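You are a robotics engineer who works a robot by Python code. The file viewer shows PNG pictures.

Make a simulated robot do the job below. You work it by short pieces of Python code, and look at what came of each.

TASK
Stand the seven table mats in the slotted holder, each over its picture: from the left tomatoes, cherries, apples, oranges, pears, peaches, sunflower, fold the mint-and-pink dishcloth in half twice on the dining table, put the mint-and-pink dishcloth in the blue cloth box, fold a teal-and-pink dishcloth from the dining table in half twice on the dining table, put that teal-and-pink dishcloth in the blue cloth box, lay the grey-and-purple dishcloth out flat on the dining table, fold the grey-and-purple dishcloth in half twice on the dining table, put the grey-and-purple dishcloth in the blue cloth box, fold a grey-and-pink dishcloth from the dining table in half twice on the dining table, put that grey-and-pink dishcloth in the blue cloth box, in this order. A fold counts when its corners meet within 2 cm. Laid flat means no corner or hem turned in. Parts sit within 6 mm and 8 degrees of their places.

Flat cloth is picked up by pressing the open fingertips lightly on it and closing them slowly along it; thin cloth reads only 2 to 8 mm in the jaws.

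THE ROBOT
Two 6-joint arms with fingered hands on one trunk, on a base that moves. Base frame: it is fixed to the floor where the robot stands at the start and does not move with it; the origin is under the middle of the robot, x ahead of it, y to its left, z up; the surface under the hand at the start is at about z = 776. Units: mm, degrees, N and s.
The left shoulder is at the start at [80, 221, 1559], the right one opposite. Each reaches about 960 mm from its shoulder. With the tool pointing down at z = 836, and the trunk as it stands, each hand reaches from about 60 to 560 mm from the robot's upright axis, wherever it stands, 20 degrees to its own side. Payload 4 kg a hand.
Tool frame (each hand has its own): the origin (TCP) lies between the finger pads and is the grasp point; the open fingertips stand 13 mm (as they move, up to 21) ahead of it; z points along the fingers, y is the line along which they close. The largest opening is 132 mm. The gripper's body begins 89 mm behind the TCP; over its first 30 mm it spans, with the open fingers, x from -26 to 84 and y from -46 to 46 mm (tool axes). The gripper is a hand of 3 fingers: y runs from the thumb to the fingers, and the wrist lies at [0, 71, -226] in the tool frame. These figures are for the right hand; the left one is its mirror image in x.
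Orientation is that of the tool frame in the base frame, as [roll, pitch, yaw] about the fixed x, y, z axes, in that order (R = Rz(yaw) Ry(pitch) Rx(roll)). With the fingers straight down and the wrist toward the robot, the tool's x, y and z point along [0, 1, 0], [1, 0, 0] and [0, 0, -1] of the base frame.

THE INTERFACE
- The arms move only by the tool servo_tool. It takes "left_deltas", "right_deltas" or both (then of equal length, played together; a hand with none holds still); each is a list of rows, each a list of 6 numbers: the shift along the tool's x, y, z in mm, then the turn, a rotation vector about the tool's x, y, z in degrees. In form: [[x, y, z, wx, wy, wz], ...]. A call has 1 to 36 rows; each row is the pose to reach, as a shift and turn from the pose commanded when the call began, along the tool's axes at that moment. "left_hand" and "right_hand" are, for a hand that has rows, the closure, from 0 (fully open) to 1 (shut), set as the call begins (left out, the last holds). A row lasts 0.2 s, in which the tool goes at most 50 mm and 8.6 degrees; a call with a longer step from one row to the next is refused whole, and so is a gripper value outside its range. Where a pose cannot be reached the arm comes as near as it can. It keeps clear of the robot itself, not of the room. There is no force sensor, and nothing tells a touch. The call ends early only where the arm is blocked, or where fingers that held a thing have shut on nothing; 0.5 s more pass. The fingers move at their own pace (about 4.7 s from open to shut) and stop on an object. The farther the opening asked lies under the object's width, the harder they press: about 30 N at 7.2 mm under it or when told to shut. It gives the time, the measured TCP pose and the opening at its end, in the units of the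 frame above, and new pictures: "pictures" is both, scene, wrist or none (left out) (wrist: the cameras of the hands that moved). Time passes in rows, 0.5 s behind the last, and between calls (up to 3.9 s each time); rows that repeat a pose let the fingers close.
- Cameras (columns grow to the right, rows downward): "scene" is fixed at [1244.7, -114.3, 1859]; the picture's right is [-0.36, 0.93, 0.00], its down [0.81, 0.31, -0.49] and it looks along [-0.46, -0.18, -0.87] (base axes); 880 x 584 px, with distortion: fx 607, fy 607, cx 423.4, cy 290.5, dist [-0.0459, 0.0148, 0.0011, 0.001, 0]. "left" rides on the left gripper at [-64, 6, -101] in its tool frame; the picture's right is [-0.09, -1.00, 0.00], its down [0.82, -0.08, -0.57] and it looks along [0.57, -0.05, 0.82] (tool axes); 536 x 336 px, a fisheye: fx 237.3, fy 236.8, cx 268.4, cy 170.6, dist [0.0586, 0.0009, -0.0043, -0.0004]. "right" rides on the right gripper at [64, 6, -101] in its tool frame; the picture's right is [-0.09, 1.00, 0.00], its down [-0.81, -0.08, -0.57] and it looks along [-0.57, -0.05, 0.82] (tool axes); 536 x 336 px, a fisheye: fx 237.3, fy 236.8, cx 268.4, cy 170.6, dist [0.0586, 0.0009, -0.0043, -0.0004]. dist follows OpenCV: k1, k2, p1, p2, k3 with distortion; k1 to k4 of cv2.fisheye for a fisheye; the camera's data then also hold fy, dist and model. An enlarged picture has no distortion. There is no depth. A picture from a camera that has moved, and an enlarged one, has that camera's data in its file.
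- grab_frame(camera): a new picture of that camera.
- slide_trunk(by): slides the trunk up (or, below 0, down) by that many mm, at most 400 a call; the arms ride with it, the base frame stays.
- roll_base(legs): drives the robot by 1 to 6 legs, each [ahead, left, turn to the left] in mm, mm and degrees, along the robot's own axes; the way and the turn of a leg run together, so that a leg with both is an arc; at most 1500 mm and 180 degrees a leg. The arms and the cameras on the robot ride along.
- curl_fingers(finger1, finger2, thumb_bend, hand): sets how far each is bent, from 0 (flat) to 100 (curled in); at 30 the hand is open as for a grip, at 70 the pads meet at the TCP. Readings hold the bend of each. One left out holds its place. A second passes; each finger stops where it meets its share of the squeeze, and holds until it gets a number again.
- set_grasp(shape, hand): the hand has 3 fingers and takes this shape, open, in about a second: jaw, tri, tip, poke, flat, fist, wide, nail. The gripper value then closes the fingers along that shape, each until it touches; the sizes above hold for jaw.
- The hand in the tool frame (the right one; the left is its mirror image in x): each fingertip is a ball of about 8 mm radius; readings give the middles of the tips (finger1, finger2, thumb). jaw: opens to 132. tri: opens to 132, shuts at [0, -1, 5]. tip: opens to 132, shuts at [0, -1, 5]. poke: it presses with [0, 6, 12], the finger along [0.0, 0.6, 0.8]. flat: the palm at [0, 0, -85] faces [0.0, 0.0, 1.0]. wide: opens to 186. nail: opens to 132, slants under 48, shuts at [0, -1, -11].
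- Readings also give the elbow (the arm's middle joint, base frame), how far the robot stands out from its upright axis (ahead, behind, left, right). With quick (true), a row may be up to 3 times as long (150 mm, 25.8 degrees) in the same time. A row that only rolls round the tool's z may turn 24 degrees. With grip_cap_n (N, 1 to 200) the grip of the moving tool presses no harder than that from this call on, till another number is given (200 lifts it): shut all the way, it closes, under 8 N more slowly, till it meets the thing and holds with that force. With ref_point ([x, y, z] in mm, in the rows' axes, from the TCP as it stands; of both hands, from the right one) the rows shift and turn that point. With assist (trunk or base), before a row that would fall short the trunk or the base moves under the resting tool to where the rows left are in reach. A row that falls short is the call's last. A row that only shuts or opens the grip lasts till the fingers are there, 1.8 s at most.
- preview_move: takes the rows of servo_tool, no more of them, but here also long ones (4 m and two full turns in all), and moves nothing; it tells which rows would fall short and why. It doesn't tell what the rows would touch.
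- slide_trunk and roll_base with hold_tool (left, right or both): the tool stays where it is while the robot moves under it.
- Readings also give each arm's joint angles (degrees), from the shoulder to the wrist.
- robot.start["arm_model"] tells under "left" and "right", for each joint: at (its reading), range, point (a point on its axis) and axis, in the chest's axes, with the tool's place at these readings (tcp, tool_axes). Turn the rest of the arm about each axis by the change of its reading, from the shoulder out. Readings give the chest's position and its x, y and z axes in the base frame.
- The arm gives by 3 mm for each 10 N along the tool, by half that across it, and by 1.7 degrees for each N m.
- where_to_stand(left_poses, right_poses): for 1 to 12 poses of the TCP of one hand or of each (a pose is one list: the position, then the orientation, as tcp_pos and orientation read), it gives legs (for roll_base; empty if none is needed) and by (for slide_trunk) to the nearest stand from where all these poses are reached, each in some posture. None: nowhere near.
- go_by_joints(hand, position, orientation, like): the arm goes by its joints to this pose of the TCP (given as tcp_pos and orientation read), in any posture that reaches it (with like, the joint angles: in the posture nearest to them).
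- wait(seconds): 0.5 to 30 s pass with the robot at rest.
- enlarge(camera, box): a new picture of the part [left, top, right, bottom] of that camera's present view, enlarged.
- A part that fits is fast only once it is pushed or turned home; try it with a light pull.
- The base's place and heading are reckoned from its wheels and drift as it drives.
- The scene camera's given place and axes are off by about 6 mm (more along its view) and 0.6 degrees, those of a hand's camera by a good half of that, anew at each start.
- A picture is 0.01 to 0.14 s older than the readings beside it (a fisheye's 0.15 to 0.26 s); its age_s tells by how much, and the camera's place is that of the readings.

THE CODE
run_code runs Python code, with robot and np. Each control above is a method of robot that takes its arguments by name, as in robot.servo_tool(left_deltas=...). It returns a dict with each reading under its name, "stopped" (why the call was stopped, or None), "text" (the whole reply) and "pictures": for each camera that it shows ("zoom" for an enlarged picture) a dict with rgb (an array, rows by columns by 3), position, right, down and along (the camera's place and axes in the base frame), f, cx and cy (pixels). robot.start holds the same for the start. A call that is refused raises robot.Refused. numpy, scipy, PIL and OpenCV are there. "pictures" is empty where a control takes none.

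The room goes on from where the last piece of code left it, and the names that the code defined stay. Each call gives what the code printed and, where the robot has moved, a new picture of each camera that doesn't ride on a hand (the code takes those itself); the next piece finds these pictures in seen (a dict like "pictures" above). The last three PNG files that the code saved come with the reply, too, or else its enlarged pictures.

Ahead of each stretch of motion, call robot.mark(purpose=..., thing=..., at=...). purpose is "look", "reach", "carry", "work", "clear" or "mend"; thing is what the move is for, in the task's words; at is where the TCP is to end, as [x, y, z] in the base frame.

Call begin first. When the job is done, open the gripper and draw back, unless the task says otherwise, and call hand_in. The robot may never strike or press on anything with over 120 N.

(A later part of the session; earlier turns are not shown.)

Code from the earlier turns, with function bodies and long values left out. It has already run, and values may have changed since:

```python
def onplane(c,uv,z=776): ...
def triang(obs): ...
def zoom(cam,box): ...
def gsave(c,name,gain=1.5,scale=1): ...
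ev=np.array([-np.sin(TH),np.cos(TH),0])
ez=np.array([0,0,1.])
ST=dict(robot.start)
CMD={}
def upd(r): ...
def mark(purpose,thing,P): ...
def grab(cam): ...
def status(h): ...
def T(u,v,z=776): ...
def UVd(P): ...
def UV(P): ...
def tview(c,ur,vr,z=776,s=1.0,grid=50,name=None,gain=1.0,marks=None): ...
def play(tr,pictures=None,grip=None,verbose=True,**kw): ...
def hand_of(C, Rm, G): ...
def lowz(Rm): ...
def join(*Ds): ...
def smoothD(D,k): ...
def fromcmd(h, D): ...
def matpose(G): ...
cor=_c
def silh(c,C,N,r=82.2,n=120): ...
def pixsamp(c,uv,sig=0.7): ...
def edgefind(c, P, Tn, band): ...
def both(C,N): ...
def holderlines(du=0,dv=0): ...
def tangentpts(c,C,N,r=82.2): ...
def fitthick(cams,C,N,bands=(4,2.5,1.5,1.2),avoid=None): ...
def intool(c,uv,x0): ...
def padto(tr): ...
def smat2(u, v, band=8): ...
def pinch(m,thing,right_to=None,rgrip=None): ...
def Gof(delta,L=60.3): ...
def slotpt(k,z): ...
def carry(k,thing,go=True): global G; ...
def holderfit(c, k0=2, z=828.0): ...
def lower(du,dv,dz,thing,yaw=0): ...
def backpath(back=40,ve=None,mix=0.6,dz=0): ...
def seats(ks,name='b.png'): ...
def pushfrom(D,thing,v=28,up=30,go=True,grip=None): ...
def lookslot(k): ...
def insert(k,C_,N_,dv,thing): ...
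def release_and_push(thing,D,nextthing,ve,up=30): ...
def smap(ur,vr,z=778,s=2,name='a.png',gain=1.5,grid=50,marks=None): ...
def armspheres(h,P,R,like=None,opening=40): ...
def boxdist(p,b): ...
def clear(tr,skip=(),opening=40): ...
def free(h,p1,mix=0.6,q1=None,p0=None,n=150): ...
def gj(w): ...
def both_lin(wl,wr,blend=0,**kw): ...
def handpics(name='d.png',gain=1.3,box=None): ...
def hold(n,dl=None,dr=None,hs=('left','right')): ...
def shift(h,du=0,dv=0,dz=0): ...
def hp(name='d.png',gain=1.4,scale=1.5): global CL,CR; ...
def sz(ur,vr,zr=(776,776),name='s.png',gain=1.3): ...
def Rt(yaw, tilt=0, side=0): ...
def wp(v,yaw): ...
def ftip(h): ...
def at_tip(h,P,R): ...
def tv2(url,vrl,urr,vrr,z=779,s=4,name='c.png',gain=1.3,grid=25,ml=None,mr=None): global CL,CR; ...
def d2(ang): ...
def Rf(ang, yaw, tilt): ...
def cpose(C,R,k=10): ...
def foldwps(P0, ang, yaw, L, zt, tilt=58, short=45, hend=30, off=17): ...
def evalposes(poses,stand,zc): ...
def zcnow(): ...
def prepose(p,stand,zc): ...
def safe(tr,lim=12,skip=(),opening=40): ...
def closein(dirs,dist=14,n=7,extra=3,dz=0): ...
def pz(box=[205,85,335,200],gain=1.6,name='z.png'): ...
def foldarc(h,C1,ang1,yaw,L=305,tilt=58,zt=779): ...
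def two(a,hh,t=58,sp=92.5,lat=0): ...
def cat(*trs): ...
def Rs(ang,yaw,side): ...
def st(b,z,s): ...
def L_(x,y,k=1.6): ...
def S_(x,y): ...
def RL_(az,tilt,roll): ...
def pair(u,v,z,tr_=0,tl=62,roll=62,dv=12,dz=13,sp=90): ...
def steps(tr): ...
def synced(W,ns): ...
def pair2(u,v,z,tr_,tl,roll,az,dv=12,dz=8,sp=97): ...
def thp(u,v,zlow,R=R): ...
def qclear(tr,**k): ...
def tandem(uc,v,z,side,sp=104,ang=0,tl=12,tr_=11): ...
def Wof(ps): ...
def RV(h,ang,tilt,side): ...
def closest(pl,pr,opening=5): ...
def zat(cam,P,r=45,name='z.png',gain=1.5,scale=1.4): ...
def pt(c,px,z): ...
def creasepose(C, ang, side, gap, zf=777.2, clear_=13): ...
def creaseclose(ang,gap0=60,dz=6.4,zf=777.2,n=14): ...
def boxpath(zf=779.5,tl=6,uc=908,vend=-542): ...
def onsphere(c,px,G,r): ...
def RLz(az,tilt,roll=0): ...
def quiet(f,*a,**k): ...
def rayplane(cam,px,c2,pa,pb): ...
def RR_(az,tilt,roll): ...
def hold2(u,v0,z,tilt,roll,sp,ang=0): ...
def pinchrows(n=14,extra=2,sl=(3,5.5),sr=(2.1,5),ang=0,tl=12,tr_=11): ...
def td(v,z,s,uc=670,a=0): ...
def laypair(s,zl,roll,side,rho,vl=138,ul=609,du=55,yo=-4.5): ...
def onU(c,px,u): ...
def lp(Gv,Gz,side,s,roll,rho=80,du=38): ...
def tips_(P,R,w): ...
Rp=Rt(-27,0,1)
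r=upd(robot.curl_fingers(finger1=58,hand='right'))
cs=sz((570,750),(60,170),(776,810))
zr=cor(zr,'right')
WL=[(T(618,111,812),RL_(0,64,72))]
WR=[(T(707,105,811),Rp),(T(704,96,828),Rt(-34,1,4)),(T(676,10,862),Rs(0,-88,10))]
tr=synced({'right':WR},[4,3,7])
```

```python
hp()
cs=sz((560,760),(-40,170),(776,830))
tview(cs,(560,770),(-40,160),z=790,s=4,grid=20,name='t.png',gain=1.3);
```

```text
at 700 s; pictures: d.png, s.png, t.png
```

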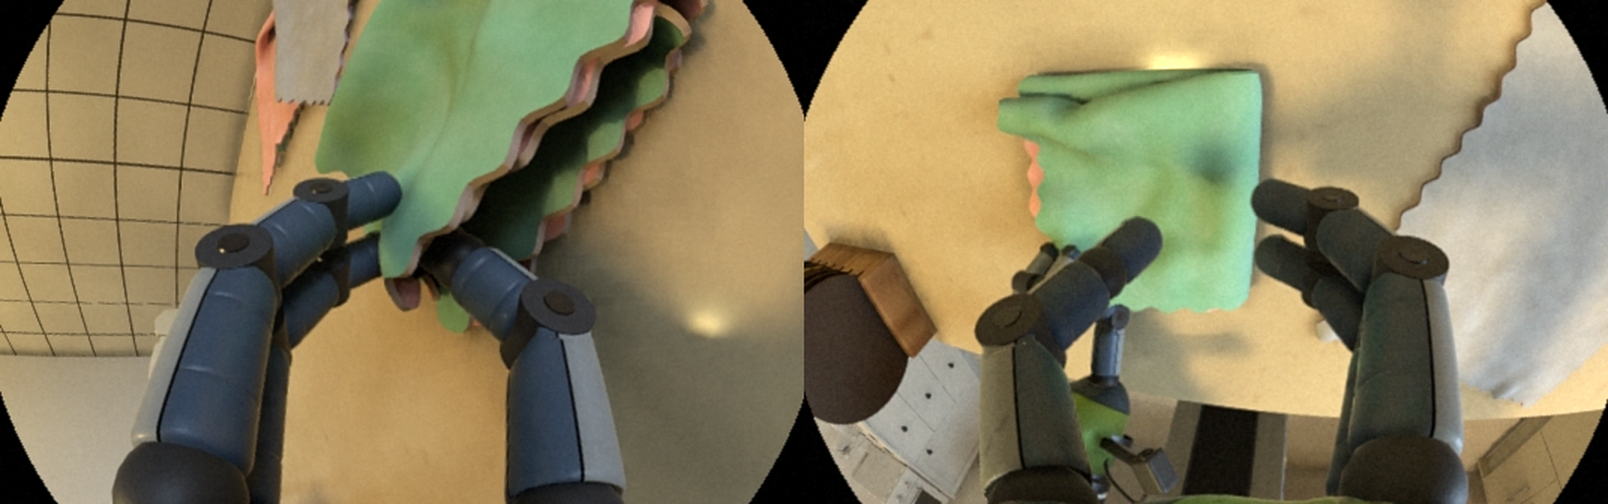

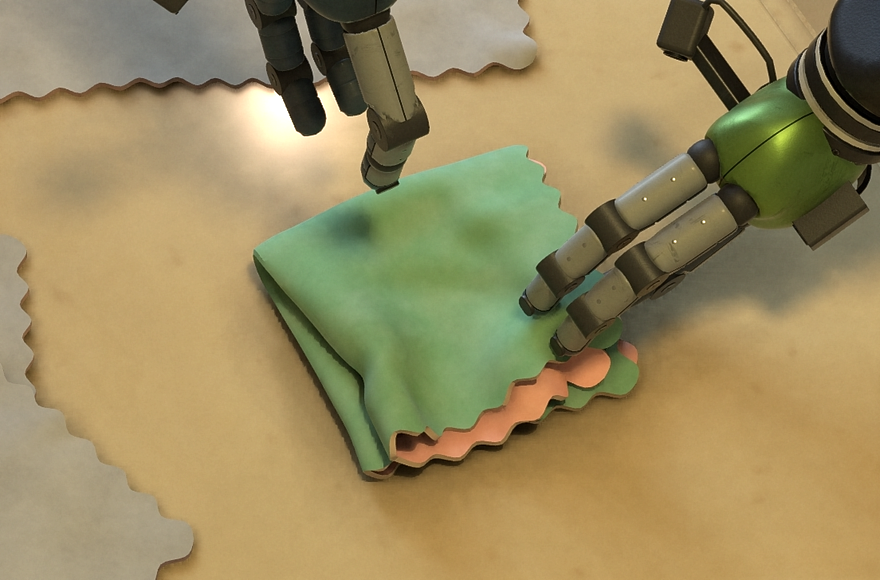

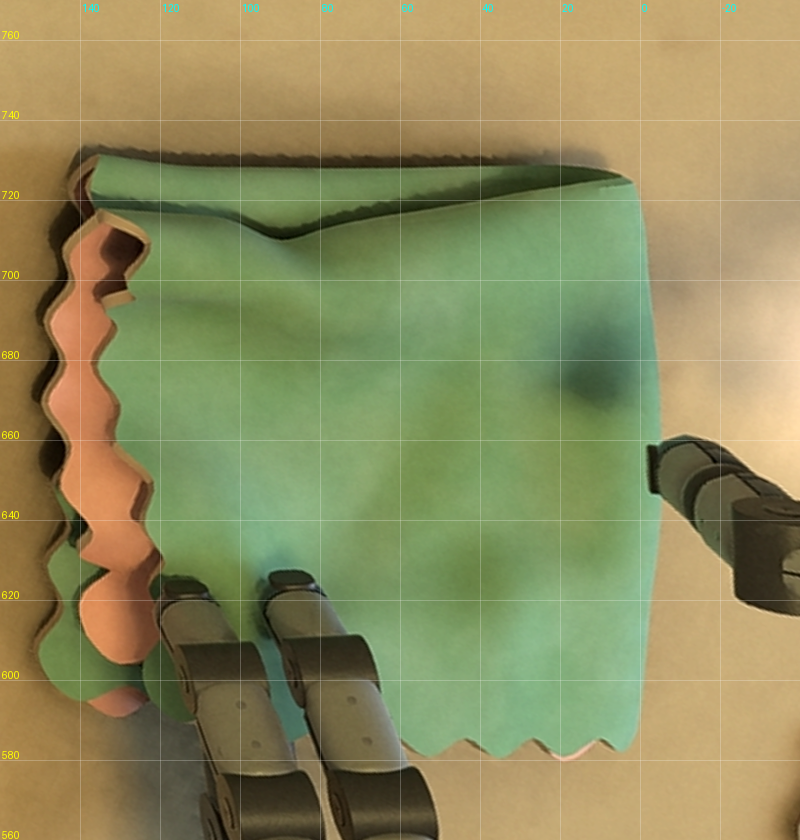

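```python
P0,R0=CMD['left']
W=[(P0+1.5*ez,R0),(T(590,140,812),RL_(0,63,70)),(T(560,178,834),RL_(0,66,70))]
tr=synced({'left':W},[4,4,4]); print(safe(tr,opening=22))
mark('clear','teal-and-pink dishcloth',W[-1][0])
play(tr,grip={'left':1-22/132})
```

```text
clear: {'table left': 6}
False
left at [559.9 177.8 834.3] err [-0.1 -0.2  0.3] ang [-0.   0.   0.1] w 24.0 t 703.9
at 704 s; pictures: scene
```

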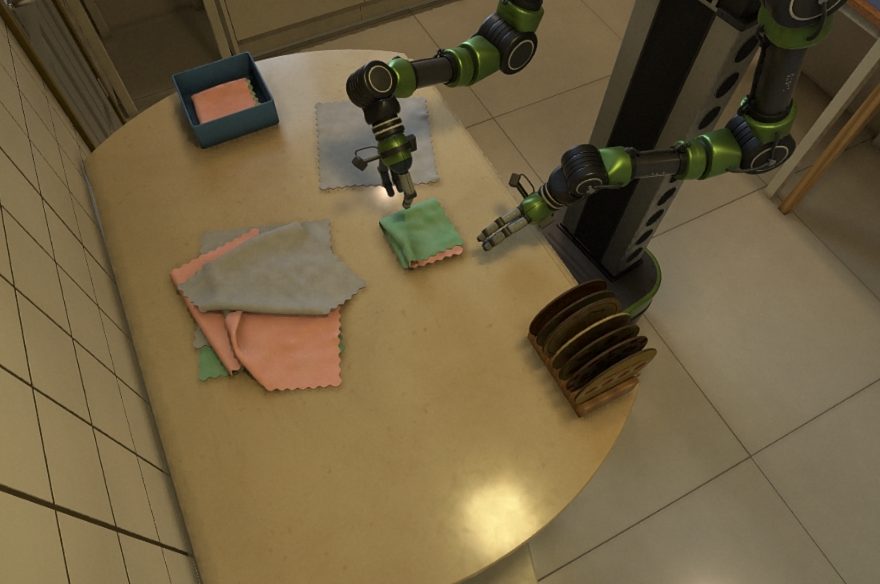

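```python
c=sz((560,760),(-40,170),(776,830))
tview(c,(560,770),(-40,160),z=790,s=4,grid=20,name='t.png',gain=1.3);
cs=sz((575,635),(110,165),(780,800),name='s.png',gain=1.5)
zl=zat('left',T(600,135,788),r=50,name='z.png')
```

```text
at 704 s; pictures: t.png, s.png, z.png
```

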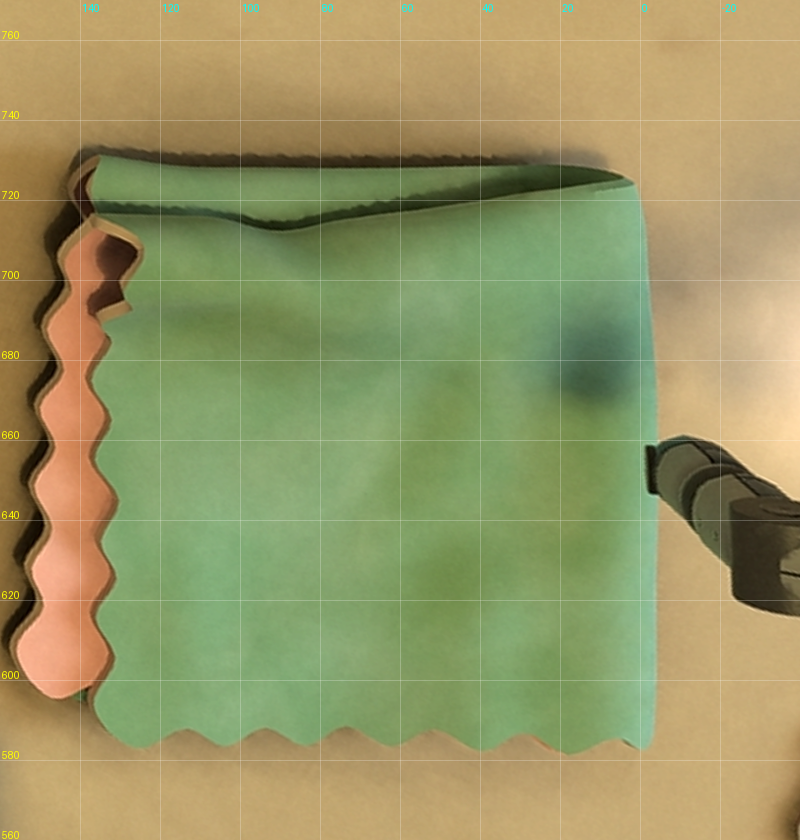

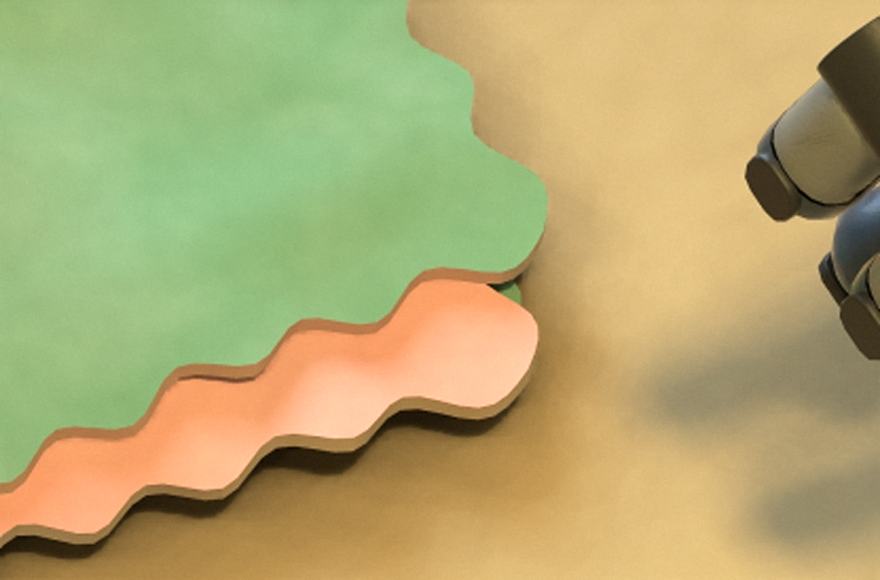

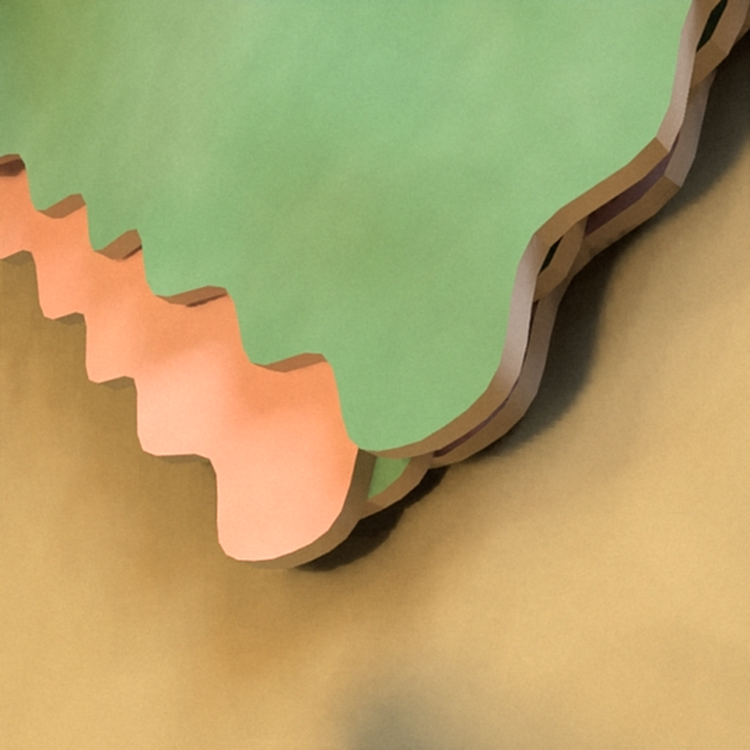

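```python
def corners(pts,cs,zl,sc=1.4):
    res={}
    for k,(a,b) in pts.items():
        if a is None or np.isscalar(a): res[k]=np.ravel(onplane(zl,np.array(b,float)/sc,a)); print(k,UV(res[k]),'plane'); continue
        r=triang([(cs,np.array(a,float)),(zl,np.array(b,float)/sc)]); res[k]=r[0]; print(k,UV(r[0]),round(r[1][0],1))
    for a in res:
        for b in res:
            if a<b: print(a,b,'3d %.1f planar %.1f'%(np.linalg.norm(res[a]-res[b]),np.linalg.norm((res[a]-res[b])[:2])))
    return res
res=corners({'L1':((535,248),(392,451)),'L2':((522,385),(258,561)),'L3':(785.5,(335,512)),'L4':(779.5,(425,458))},cs,zl)
c=grab('left'); z1=zoom('left',[230,0,400,120]); gsave(z1,'z2.png',1.6,2.0)
c=grab('right'); z2=zoom('right',[120,30,330,230]); gsave(z2,'z3.png',1.4,2.0)
```

```text
L1 [589.3 134.  789.1] 0.6
L2 [601.2 151.8 785.9] 1.0
L3 [595.8 142.  785.5] plane
L4 [594.7 133.4 779.5] plane
L1 L2 3d 21.6 planar 21.4
L1 L3 3d 10.9 planar 10.3
L1 L4 3d 11.0 planar 5.4
L2 L3 3d 11.2 planar 11.2
L2 L4 3d 20.5 planar 19.5
L3 L4 3d 10.5 planar 8.7
at 704 s; pictures: z2.png, z3.png
```

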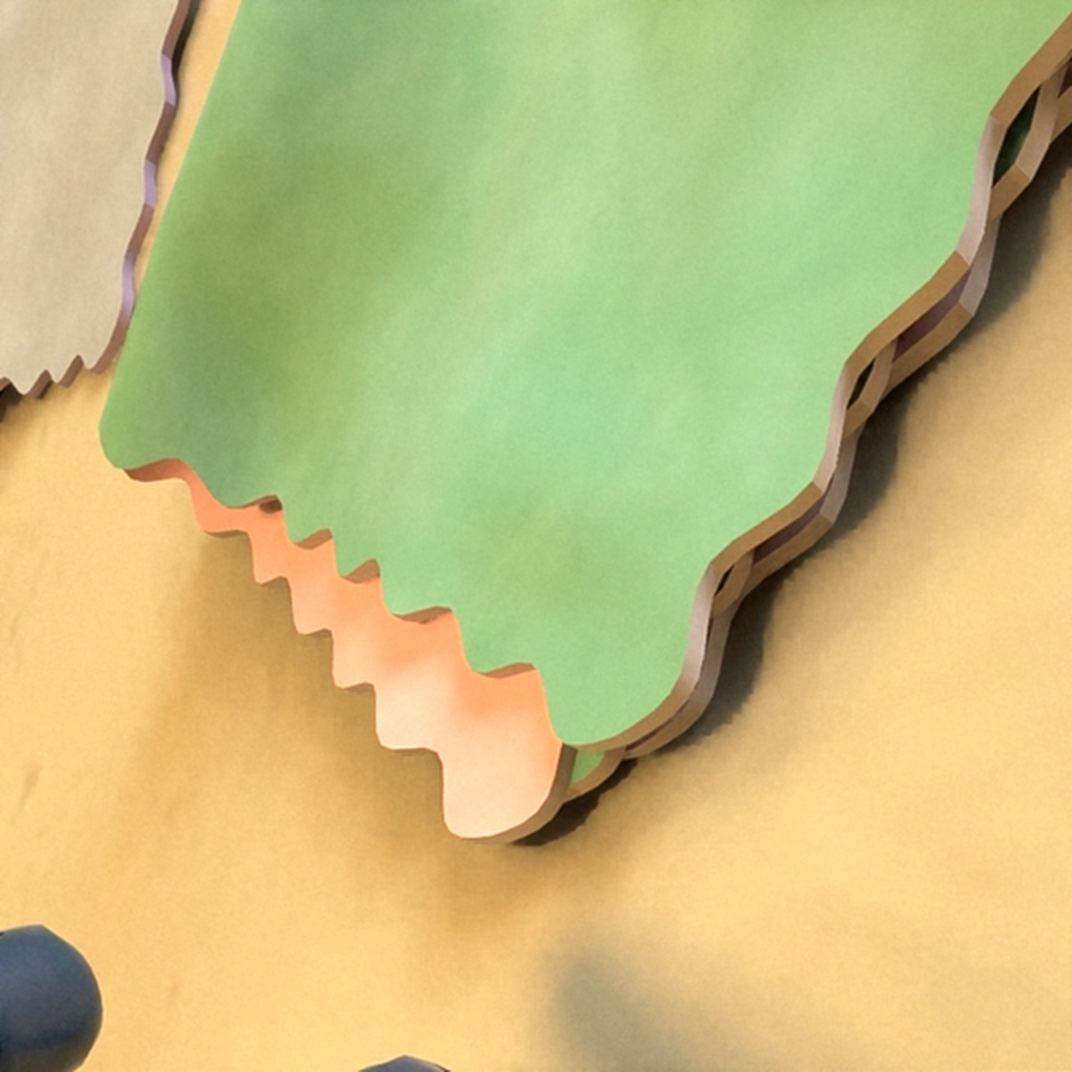

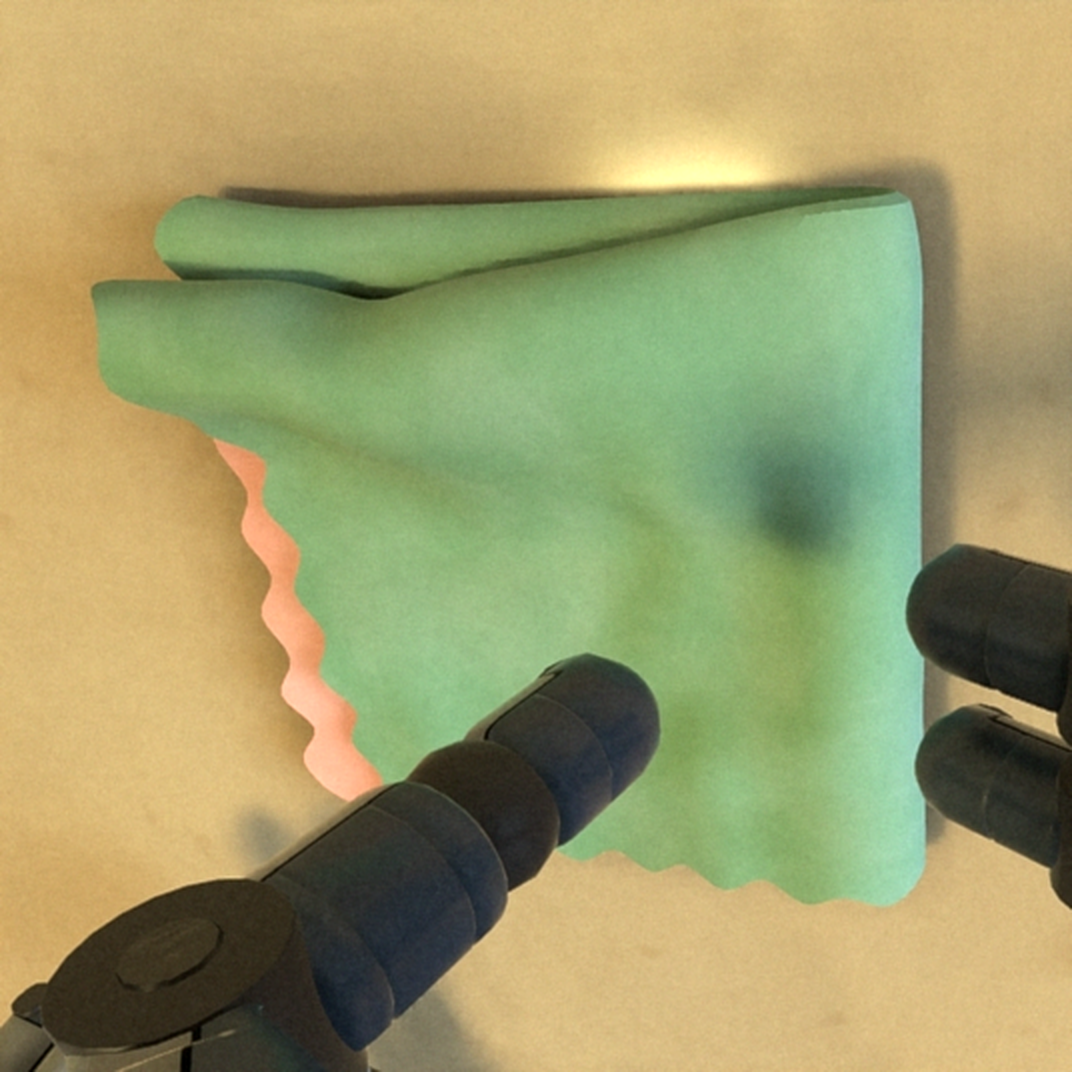

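```python
pc=creasepose((655,-3),0,6.5,60); print(UV(pc[0]),tips_(pc[0],pc[1],44))
tr=synced({'right':[(pc[0]+26*ez,pc[1]),pc]},[4,4]); print(safe(tr,opening=44))
mark('mend','teal-and-pink dishcloth',pc[0])
play(tr,grip={'right':1-44/132}); status('right')
```

```text
[655.   12.7 793.5] [array([667. , -16.5, 785.1]), array([643. , -16.5, 785.1]), array([655.,  44., 793.])]
clear: {'table left': 21, 'table right': 33}
True
right at [654.5  12.7 794.1] err [-0.5 -0.1  0.6] ang [ 0.1 -0.  -0.1] w 44.4 t 706.0
right tips [[11.4, 29.7, 4.6], [-11.9, 30.0, 5.2], [-0.4, -31.2, 3.9]] low z [778.1 777.5 784.8] bend [57.0, 57.0, 56.0]
at 706 s; pictures: scene
```

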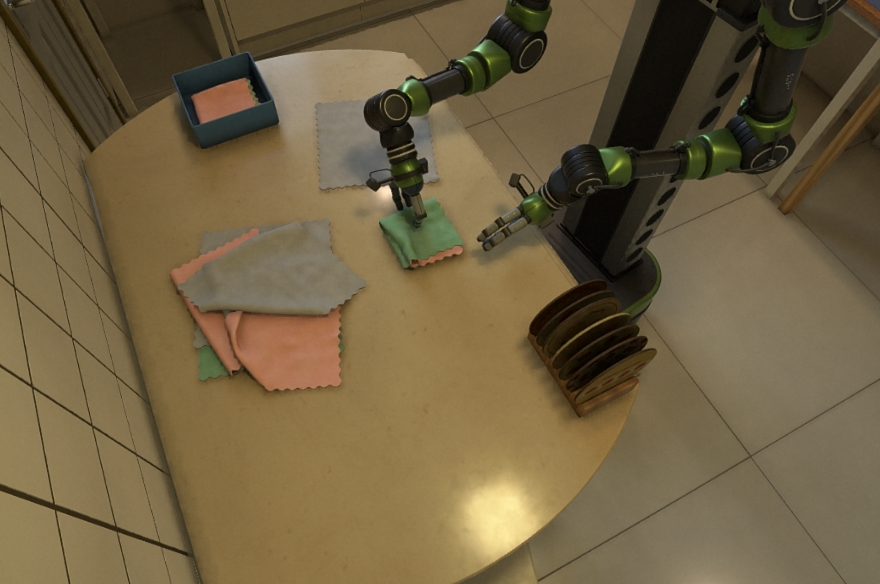

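```python
hp()
c=sz((560,760),(-40,170),(776,830))
```

```text
at 706 s; pictures: d.png, s.png
```

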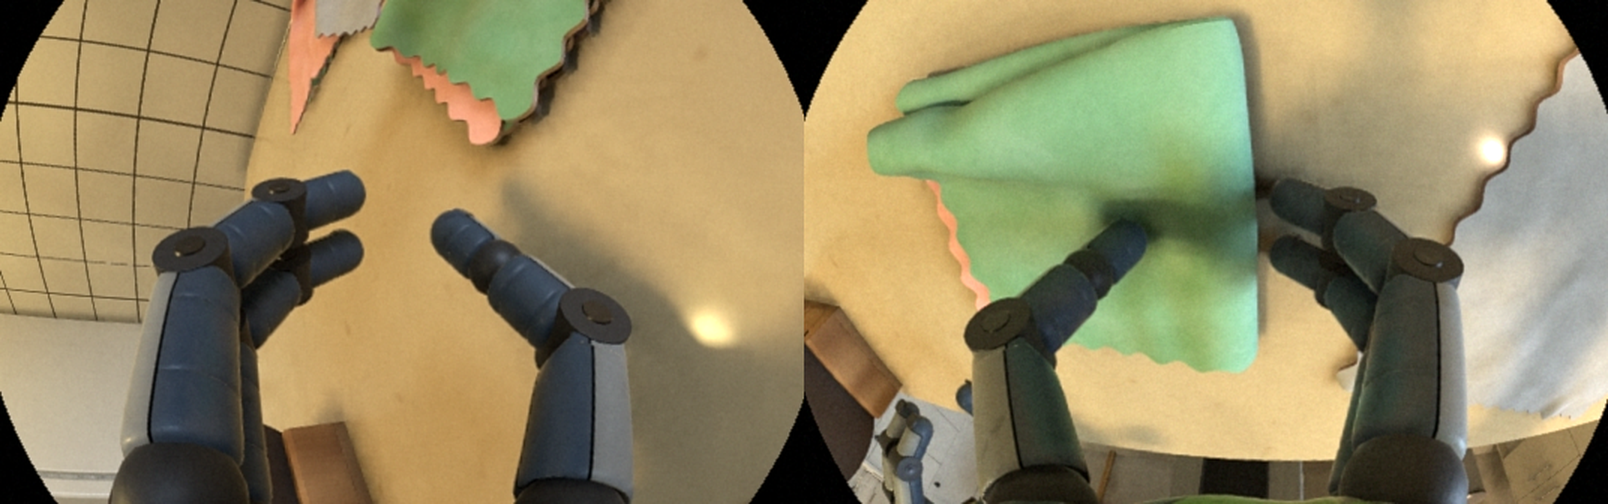

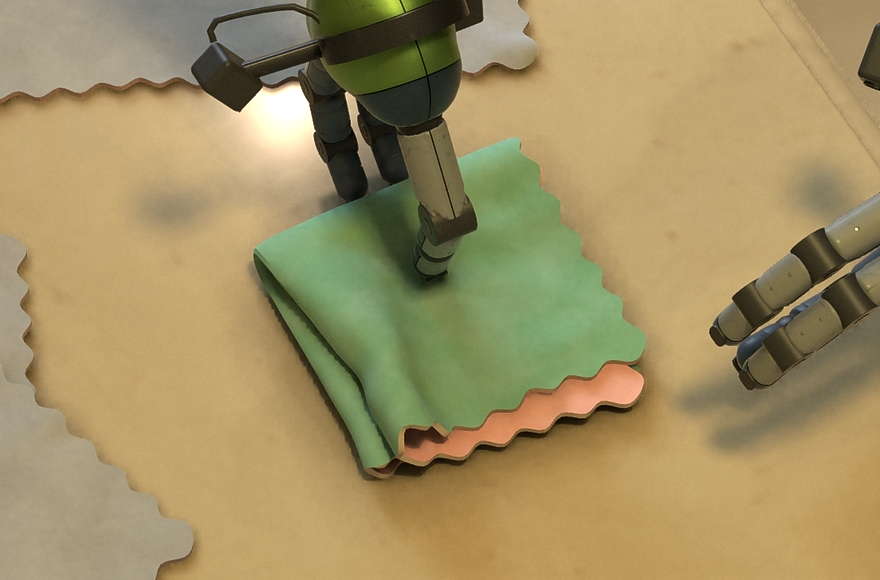

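```python
def creaseclose2(ang,shift_=19,**kw):
    tr=creaseclose(ang,**kw); b=d2(ang+90)
    return {'right':[(P+b*shift_*min(1,(i+1)/9),R) for i,(P,R) in enumerate(tr['right'])]}
tr=creaseclose2(0,n=13)
mark('mend','teal-and-pink dishcloth',tr['right'][-1][0])
play(tr,grip={'right':1},grip_cap_n=7); status('right')
```

```text
right at [654.3  31.7 794. ] err [-0.7 -0.1  1. ] ang [ 0.   0.  -0.2] w 3.6 t 709.0
right tips [[11.8, 4.5, 5.2], [-12.1, 5.3, 6.0], [0.7, -17.0, 4.5]] low z [779.8 778.8 785. ] bend [71.0, 71.0, 66.0]
at 709 s; pictures: scene
```

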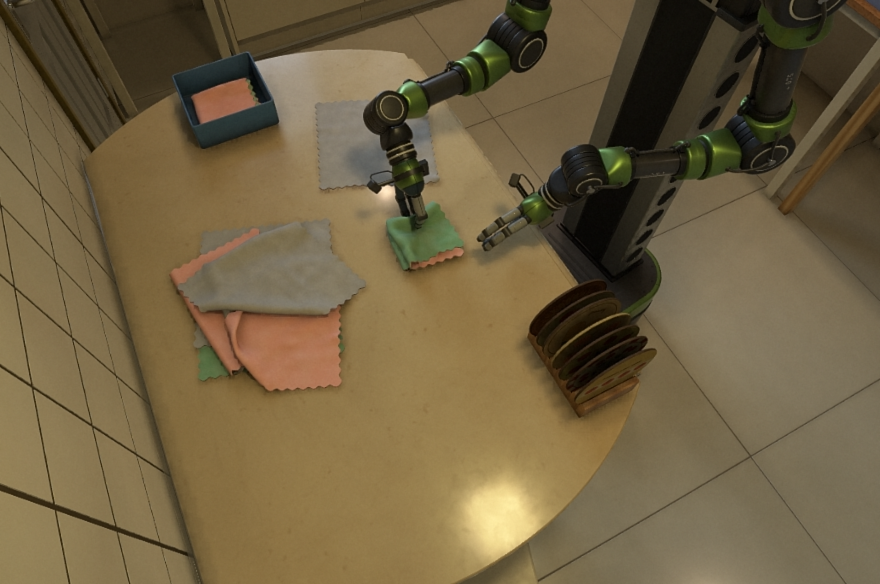

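```python
hp()
c=sz((560,760),(-40,170),(776,830))
tview(c,(560,770),(-40,160),z=790,s=4,grid=20,name='t.png',gain=1.3);
```

```text
at 709 s; pictures: d.png, s.png, t.png
```

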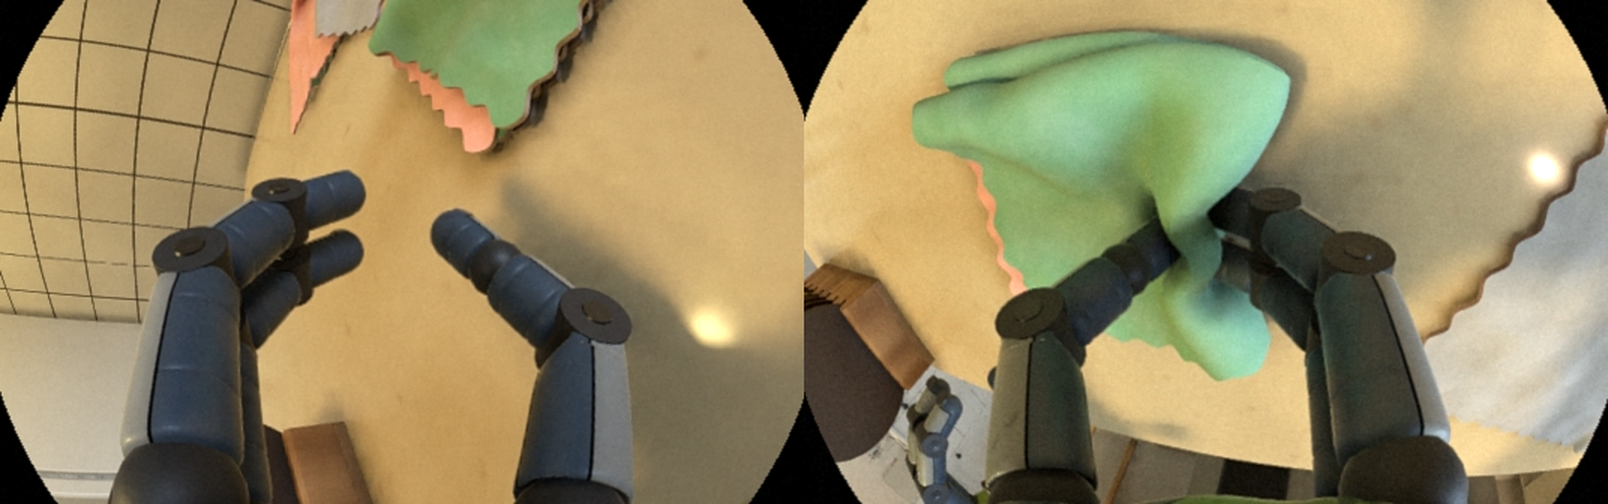

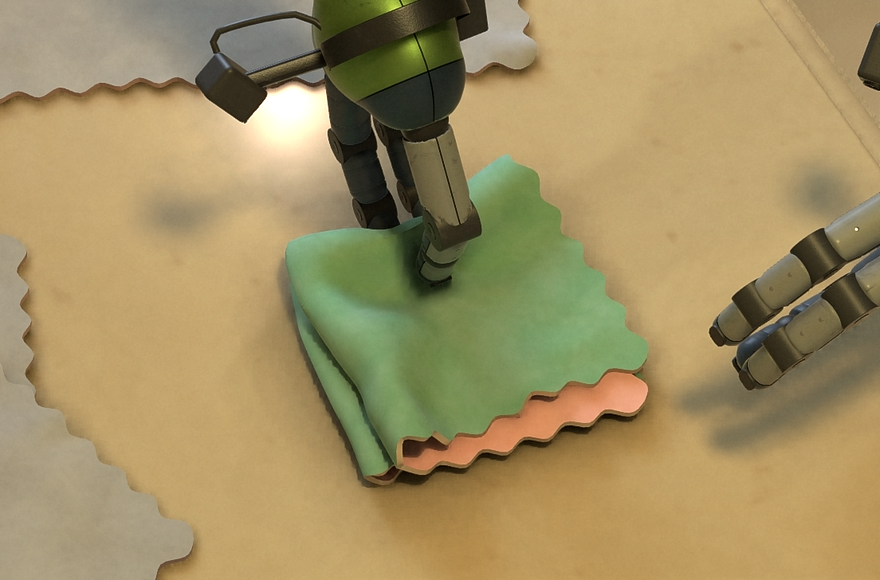

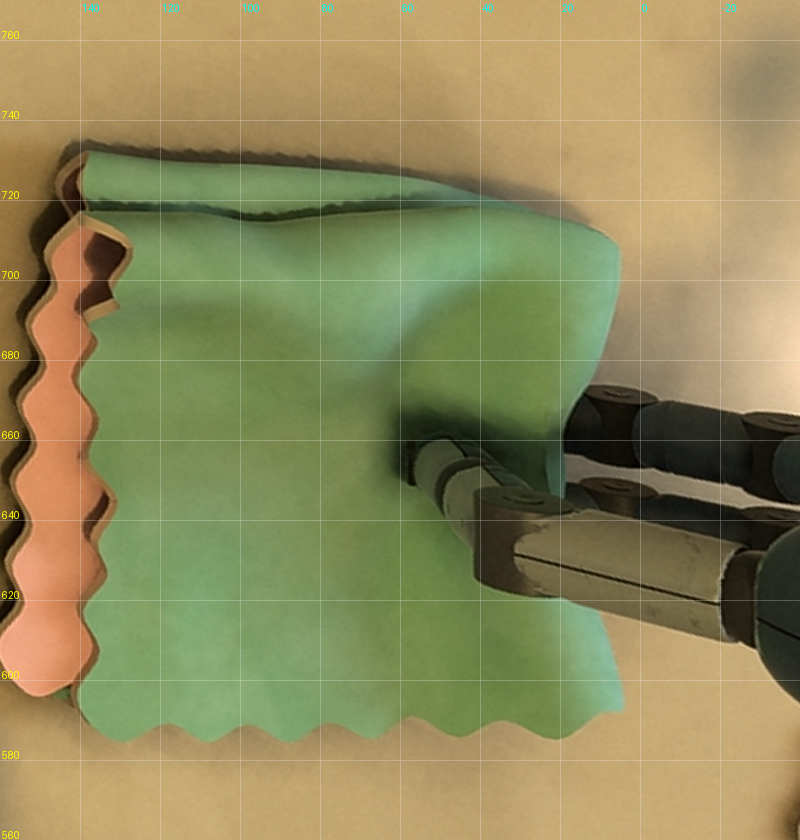

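```python
WR=[(T(655,46,835),Rs(0,-90,12)),(T(659,90,895),Rs(0,-90,5)),(T(662,122,938),Rs(0,-90,0))]
WL=[(T(550,175,842),RL_(0,65,50)),(T(546,160,856),RL_(0,63,22)),(T(546,142,862),RL_(0,62,0))]
tr=synced({'left':WL,'right':WR},[4,4,4]); print(safe(tr,opening=50))
mark('mend','teal-and-pink dishcloth',WR[-1][0])
play({'right':tr['right'][:1]},grip={'right':1},grip_cap_n=12,verbose=False) if False else None
play(tr,grip={'left':1-58/132,'right':1},grip_cap_n=12); status('right')
```

```text
clear: {'table left': 21, 'table right': 28}
True
left at [545.7 142.8 862.3] err [-0.3  0.8  0.3] ang [-0.1  0.2 -0.1] w 57.4 t 712.2
right at [661.6 122.6 938.2] err [-0.4  0.6  0.2] ang [-0.  -0.  -0.1] w 3.1 t 712.2
right tips [[11.8, 4.5, 5.2], [-11.6, 5.2, 5.4], [-0.1, -15.1, 3.7]] low z [925.  924.8 925.5] bend [71.0, 71.0, 66.0]
at 712 s; pictures: scene
```

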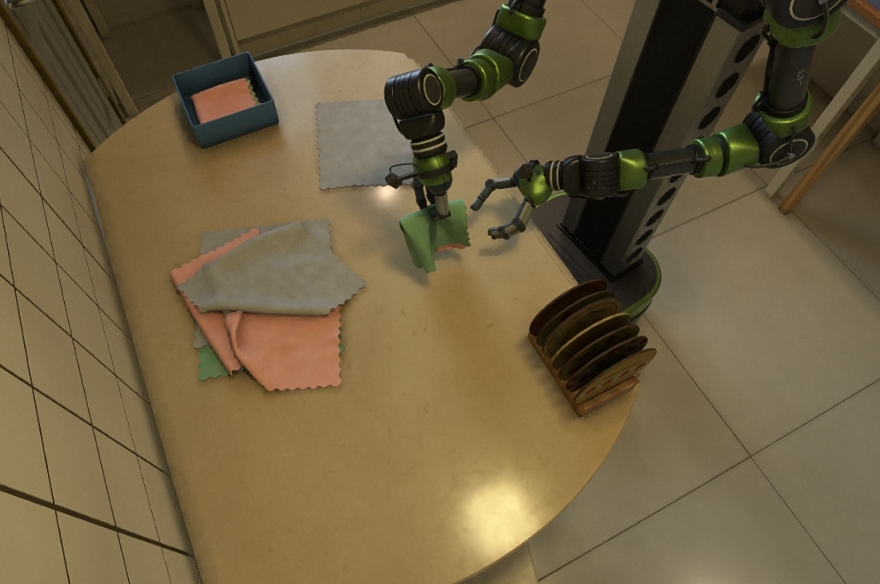

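```python
hp()
cs=sz((560,760),(40,220),(800,950))
zl=zat('left',T(610,135,835),r=70,name='z.png',gain=1.7,scale=1.8)
```

```text
at 713 s; pictures: d.png, s.png, z.png
```

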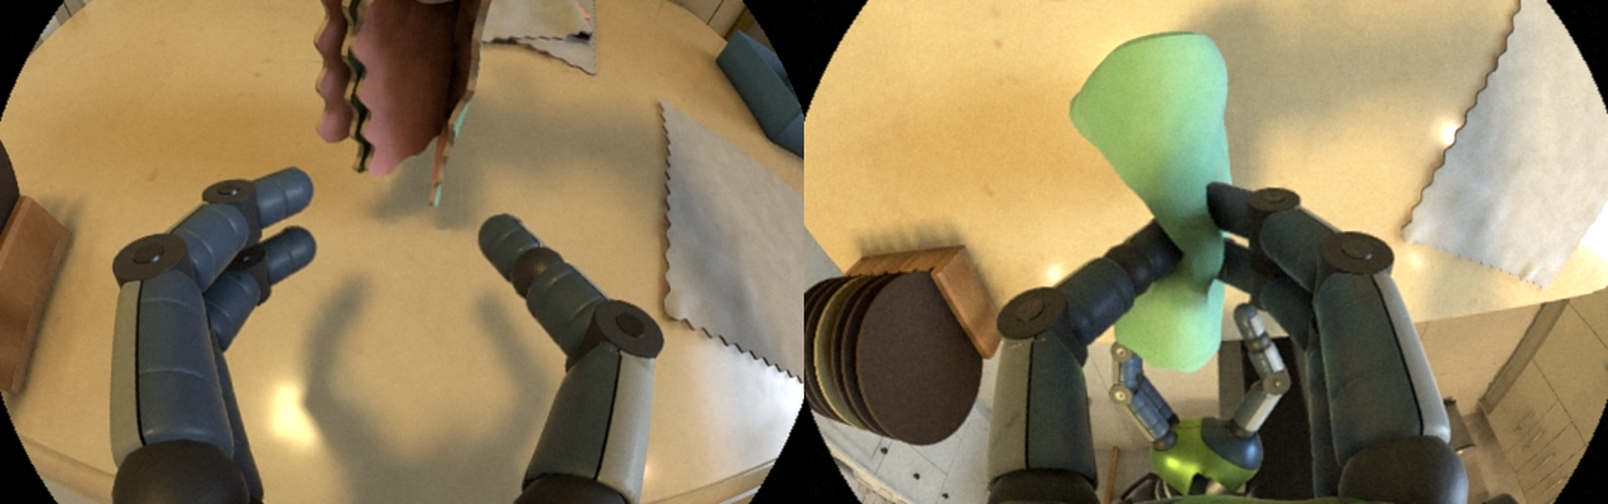

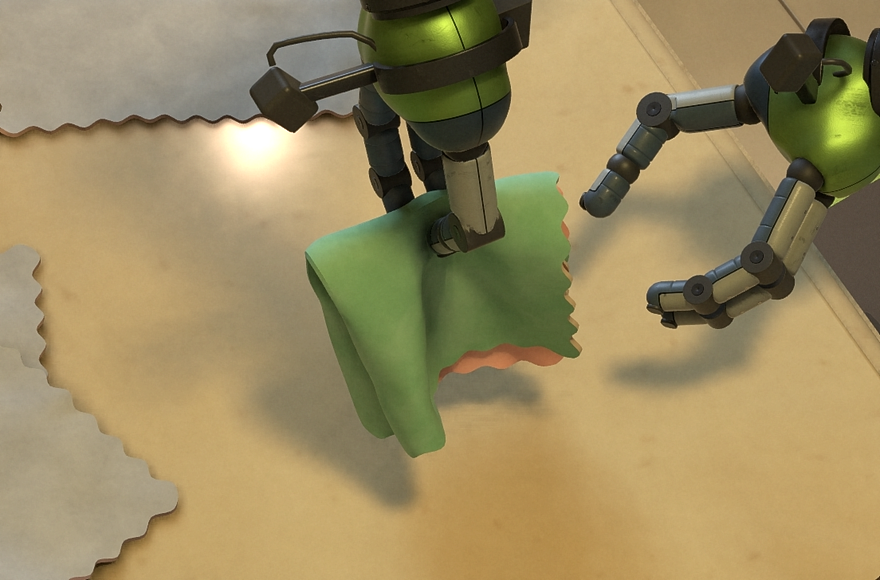

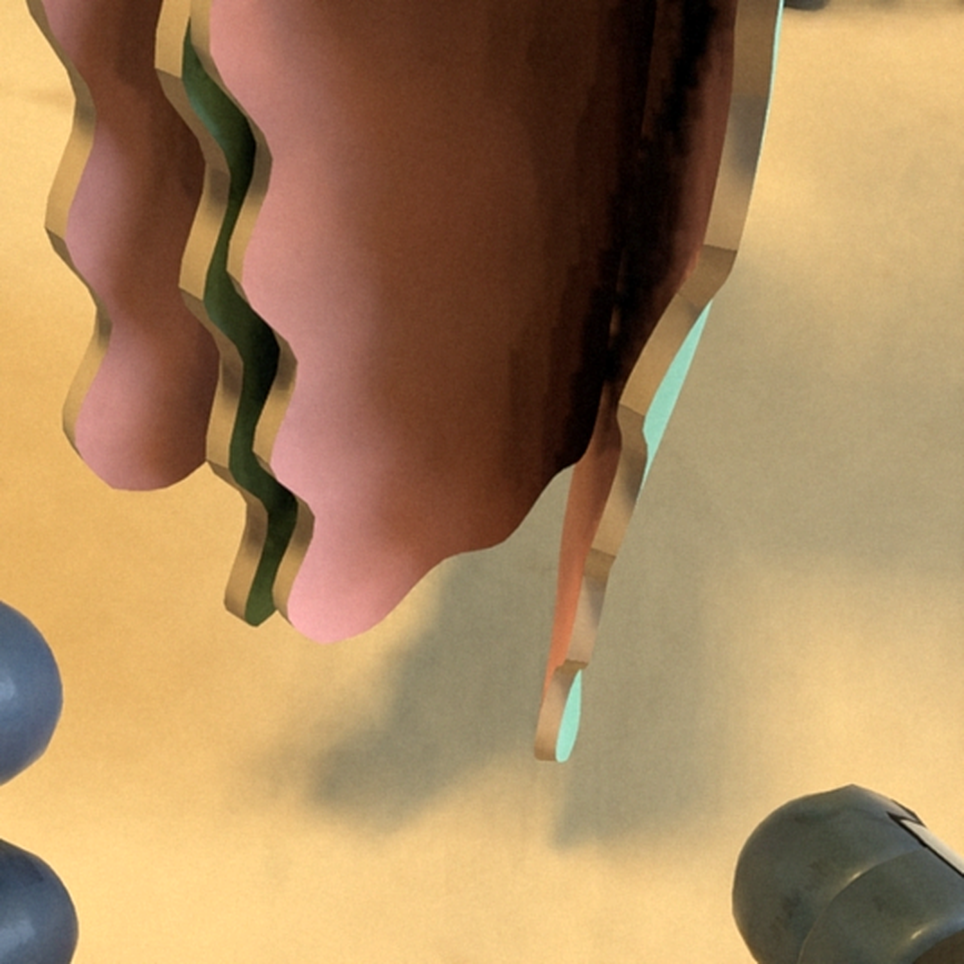

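```python
G=CMD['right'][0]+CMD['right'][1]@np.array([0,-5,5]); print(UV(G))
for k,(a,b) in {'L1':((577,355),(105,480)),'L2':((556,364),(250,624))}.items():
    r=triang([(cs,np.array(a,float)),(zl,np.array(b,float)/1.8)]); d=UVd(r[0]-G)
    print(k,UV(r[0]),r[1][0],'du',d[0],'len',np.hypot(d[1],d[2]),np.linalg.norm(d))
for k,b in {'L3':(305,635),'L4':(552,760)}.items():
    for u in [585,590,595,600,605]:
        p=onU(zl,np.array(b,float)/1.8,u); d=p-UV(G); print(k,p.round(0),'du',d[0].round(0),'len',np.hypot(d[1],d[2]).round(0))
```

```text
[662. 127. 933.]
L1 [601.8 178.6 845.8] 1.4455297260589197 du -60.23031818073958 len 101.35292743916074 117.89871555127694
L2 [604.7 163.9 820.1] 1.6590694898885954 du -57.30250735594964 len 118.82514427732013 131.92040123424658
L3 [585. 154. 845.] du -77.0 len 92.0
L3 [590. 154. 838.] du -72.0 len 98.0
L3 [595. 155. 832.] du -67.0 len 104.0
L3 [600. 155. 826.] du -62.0 len 111.0
L3 [605. 156. 820.] du -57.0 len 117.0
L4 [585. 125. 826.] du -77.0 len 107.0
L4 [590. 123. 819.] du -72.0 len 114.0
L4 [595. 122. 812.] du -67.0 len 122.0
L4 [600. 121. 804.] du -62.0 len 129.0
L4 [605. 120. 797.] du -57.0 len 136.0
at 713 s; pictures: none, as the robot has not moved
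```

```python
def gp(Gv,Gz,side,u=662,yo=-5): 
    R=Rs(0,-90,side); return (T(u,Gv,Gz)-R@np.array([0,yo,5]),R)
WR=[gp(116,902,4),gp(88,872,6),gp(52,838,2),gp(22,810,-4),gp(0,796,-8)]
tr=synced({'right':WR},[3,3,3,3,4]); print(safe(tr,opening=10))
mark('mend','teal-and-pink dishcloth',WR[-1][0])
play(tr)
```

```text
clear: {'table right': 47}
True
right at [661.7  -4.1 802.4] err [-0.3  0.2  0.8] ang [ 0.3 -0.1 -0.1] w 3.4 t 717.0
at 717 s; pictures: scene
```

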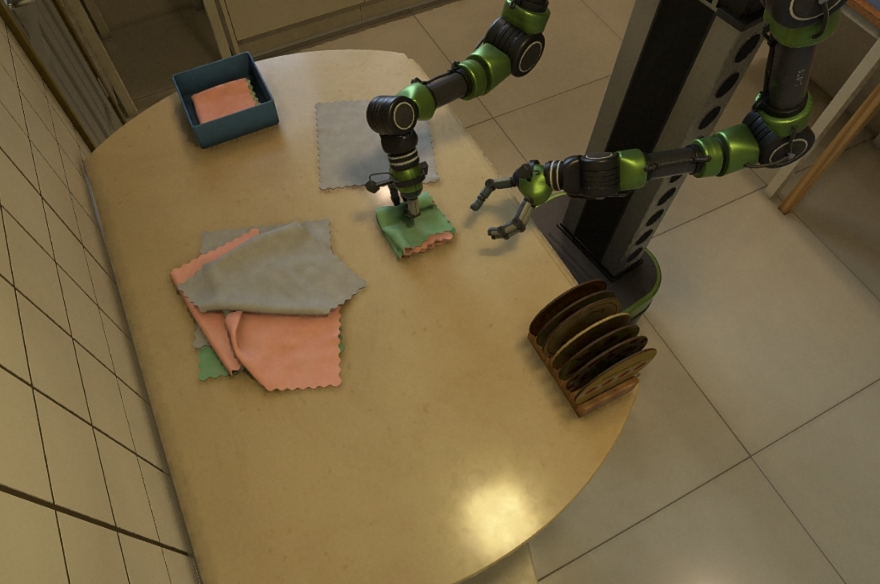

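```python
c=sz((560,760),(-40,170),(776,830))
tview(c,(560,770),(-40,160),z=790,s=4,grid=20,name='t.png',gain=1.3);
cs=sz((575,635),(85,140),(780,800),name='s.png',gain=1.5)
zl=zat('left',T(600,112,788),r=35,name='z.png')
```

```text
at 717 s; pictures: t.png, s.png, z.png
```

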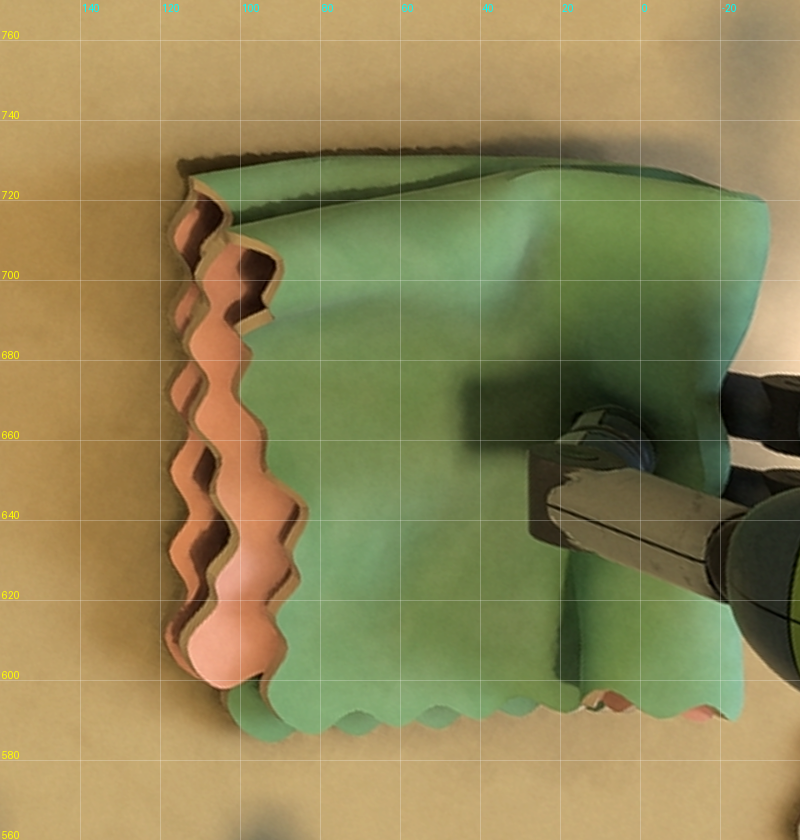

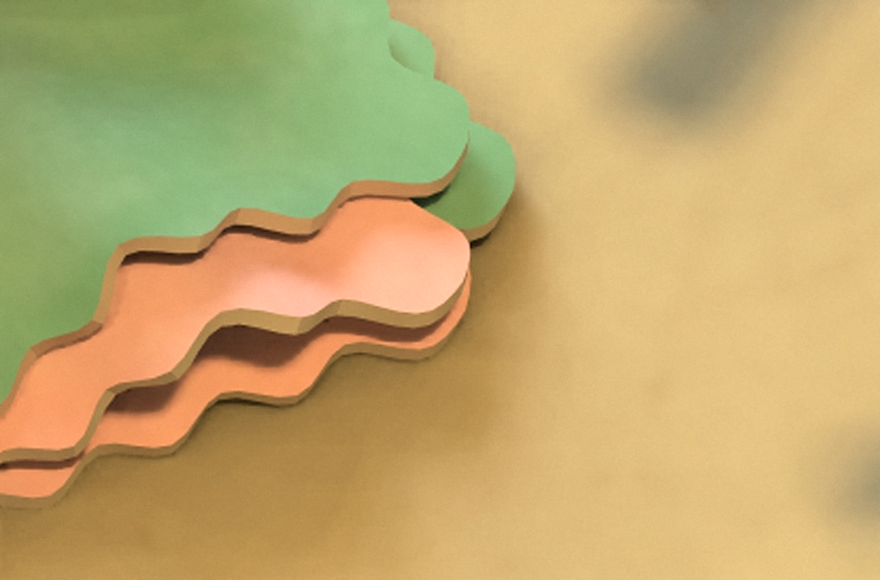

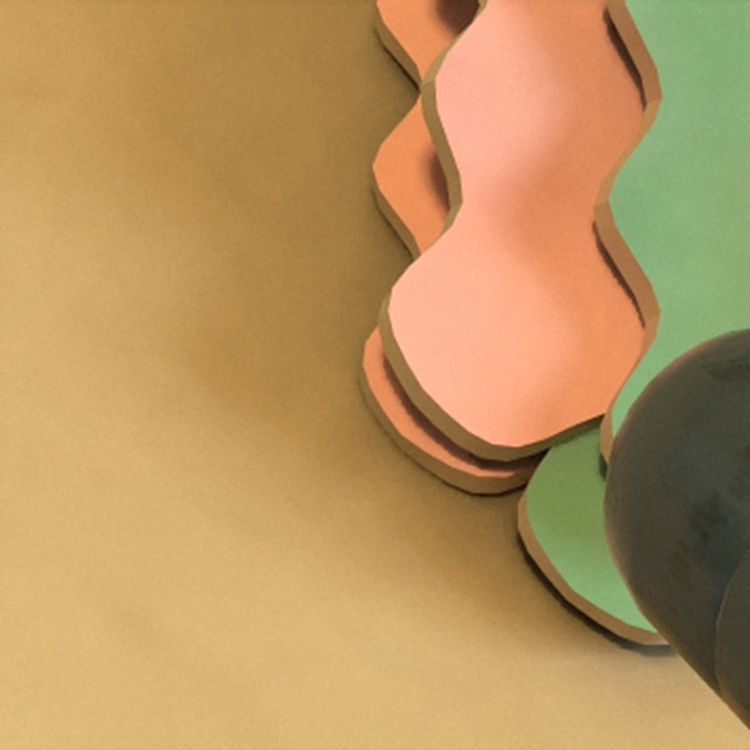

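```python
P0,R0=CMD['right']
W=[(P0+3*ez+3*ev,Rs(0,-90,-3)),(P0+12*ez+6*ev,Rs(0,-90,2)),(T(660,2,846),Rs(0,-90,6.5))]
WL=[(T(546,146,858),RL_(0,62,12)),(T(548,154,848),RL_(0,64,40)),(T(552,160,836),RL_(0,66,66))]
tr=synced({'right':W,'left':WL},[3,3,4]); print(safe(tr,opening=36))
mark('clear','teal-and-pink dishcloth',W[-1][0])
play(tr,grip={'right':1-44/132,'left':1-24/132})
```

```text
clear: {'table left': 26, 'table right': 48}
True
right at [659.3   2.1 846.5] err [-0.7  0.1  0.5] ang [ 0.   0.2 -0.1] w 44.2 t 719.9
left at [552.  160.4 836.7] err [-0.   0.4  0.7] ang [-0.  -0.2 -0. ] w 23.8 t 719.9
at 720 s; pictures: scene
```

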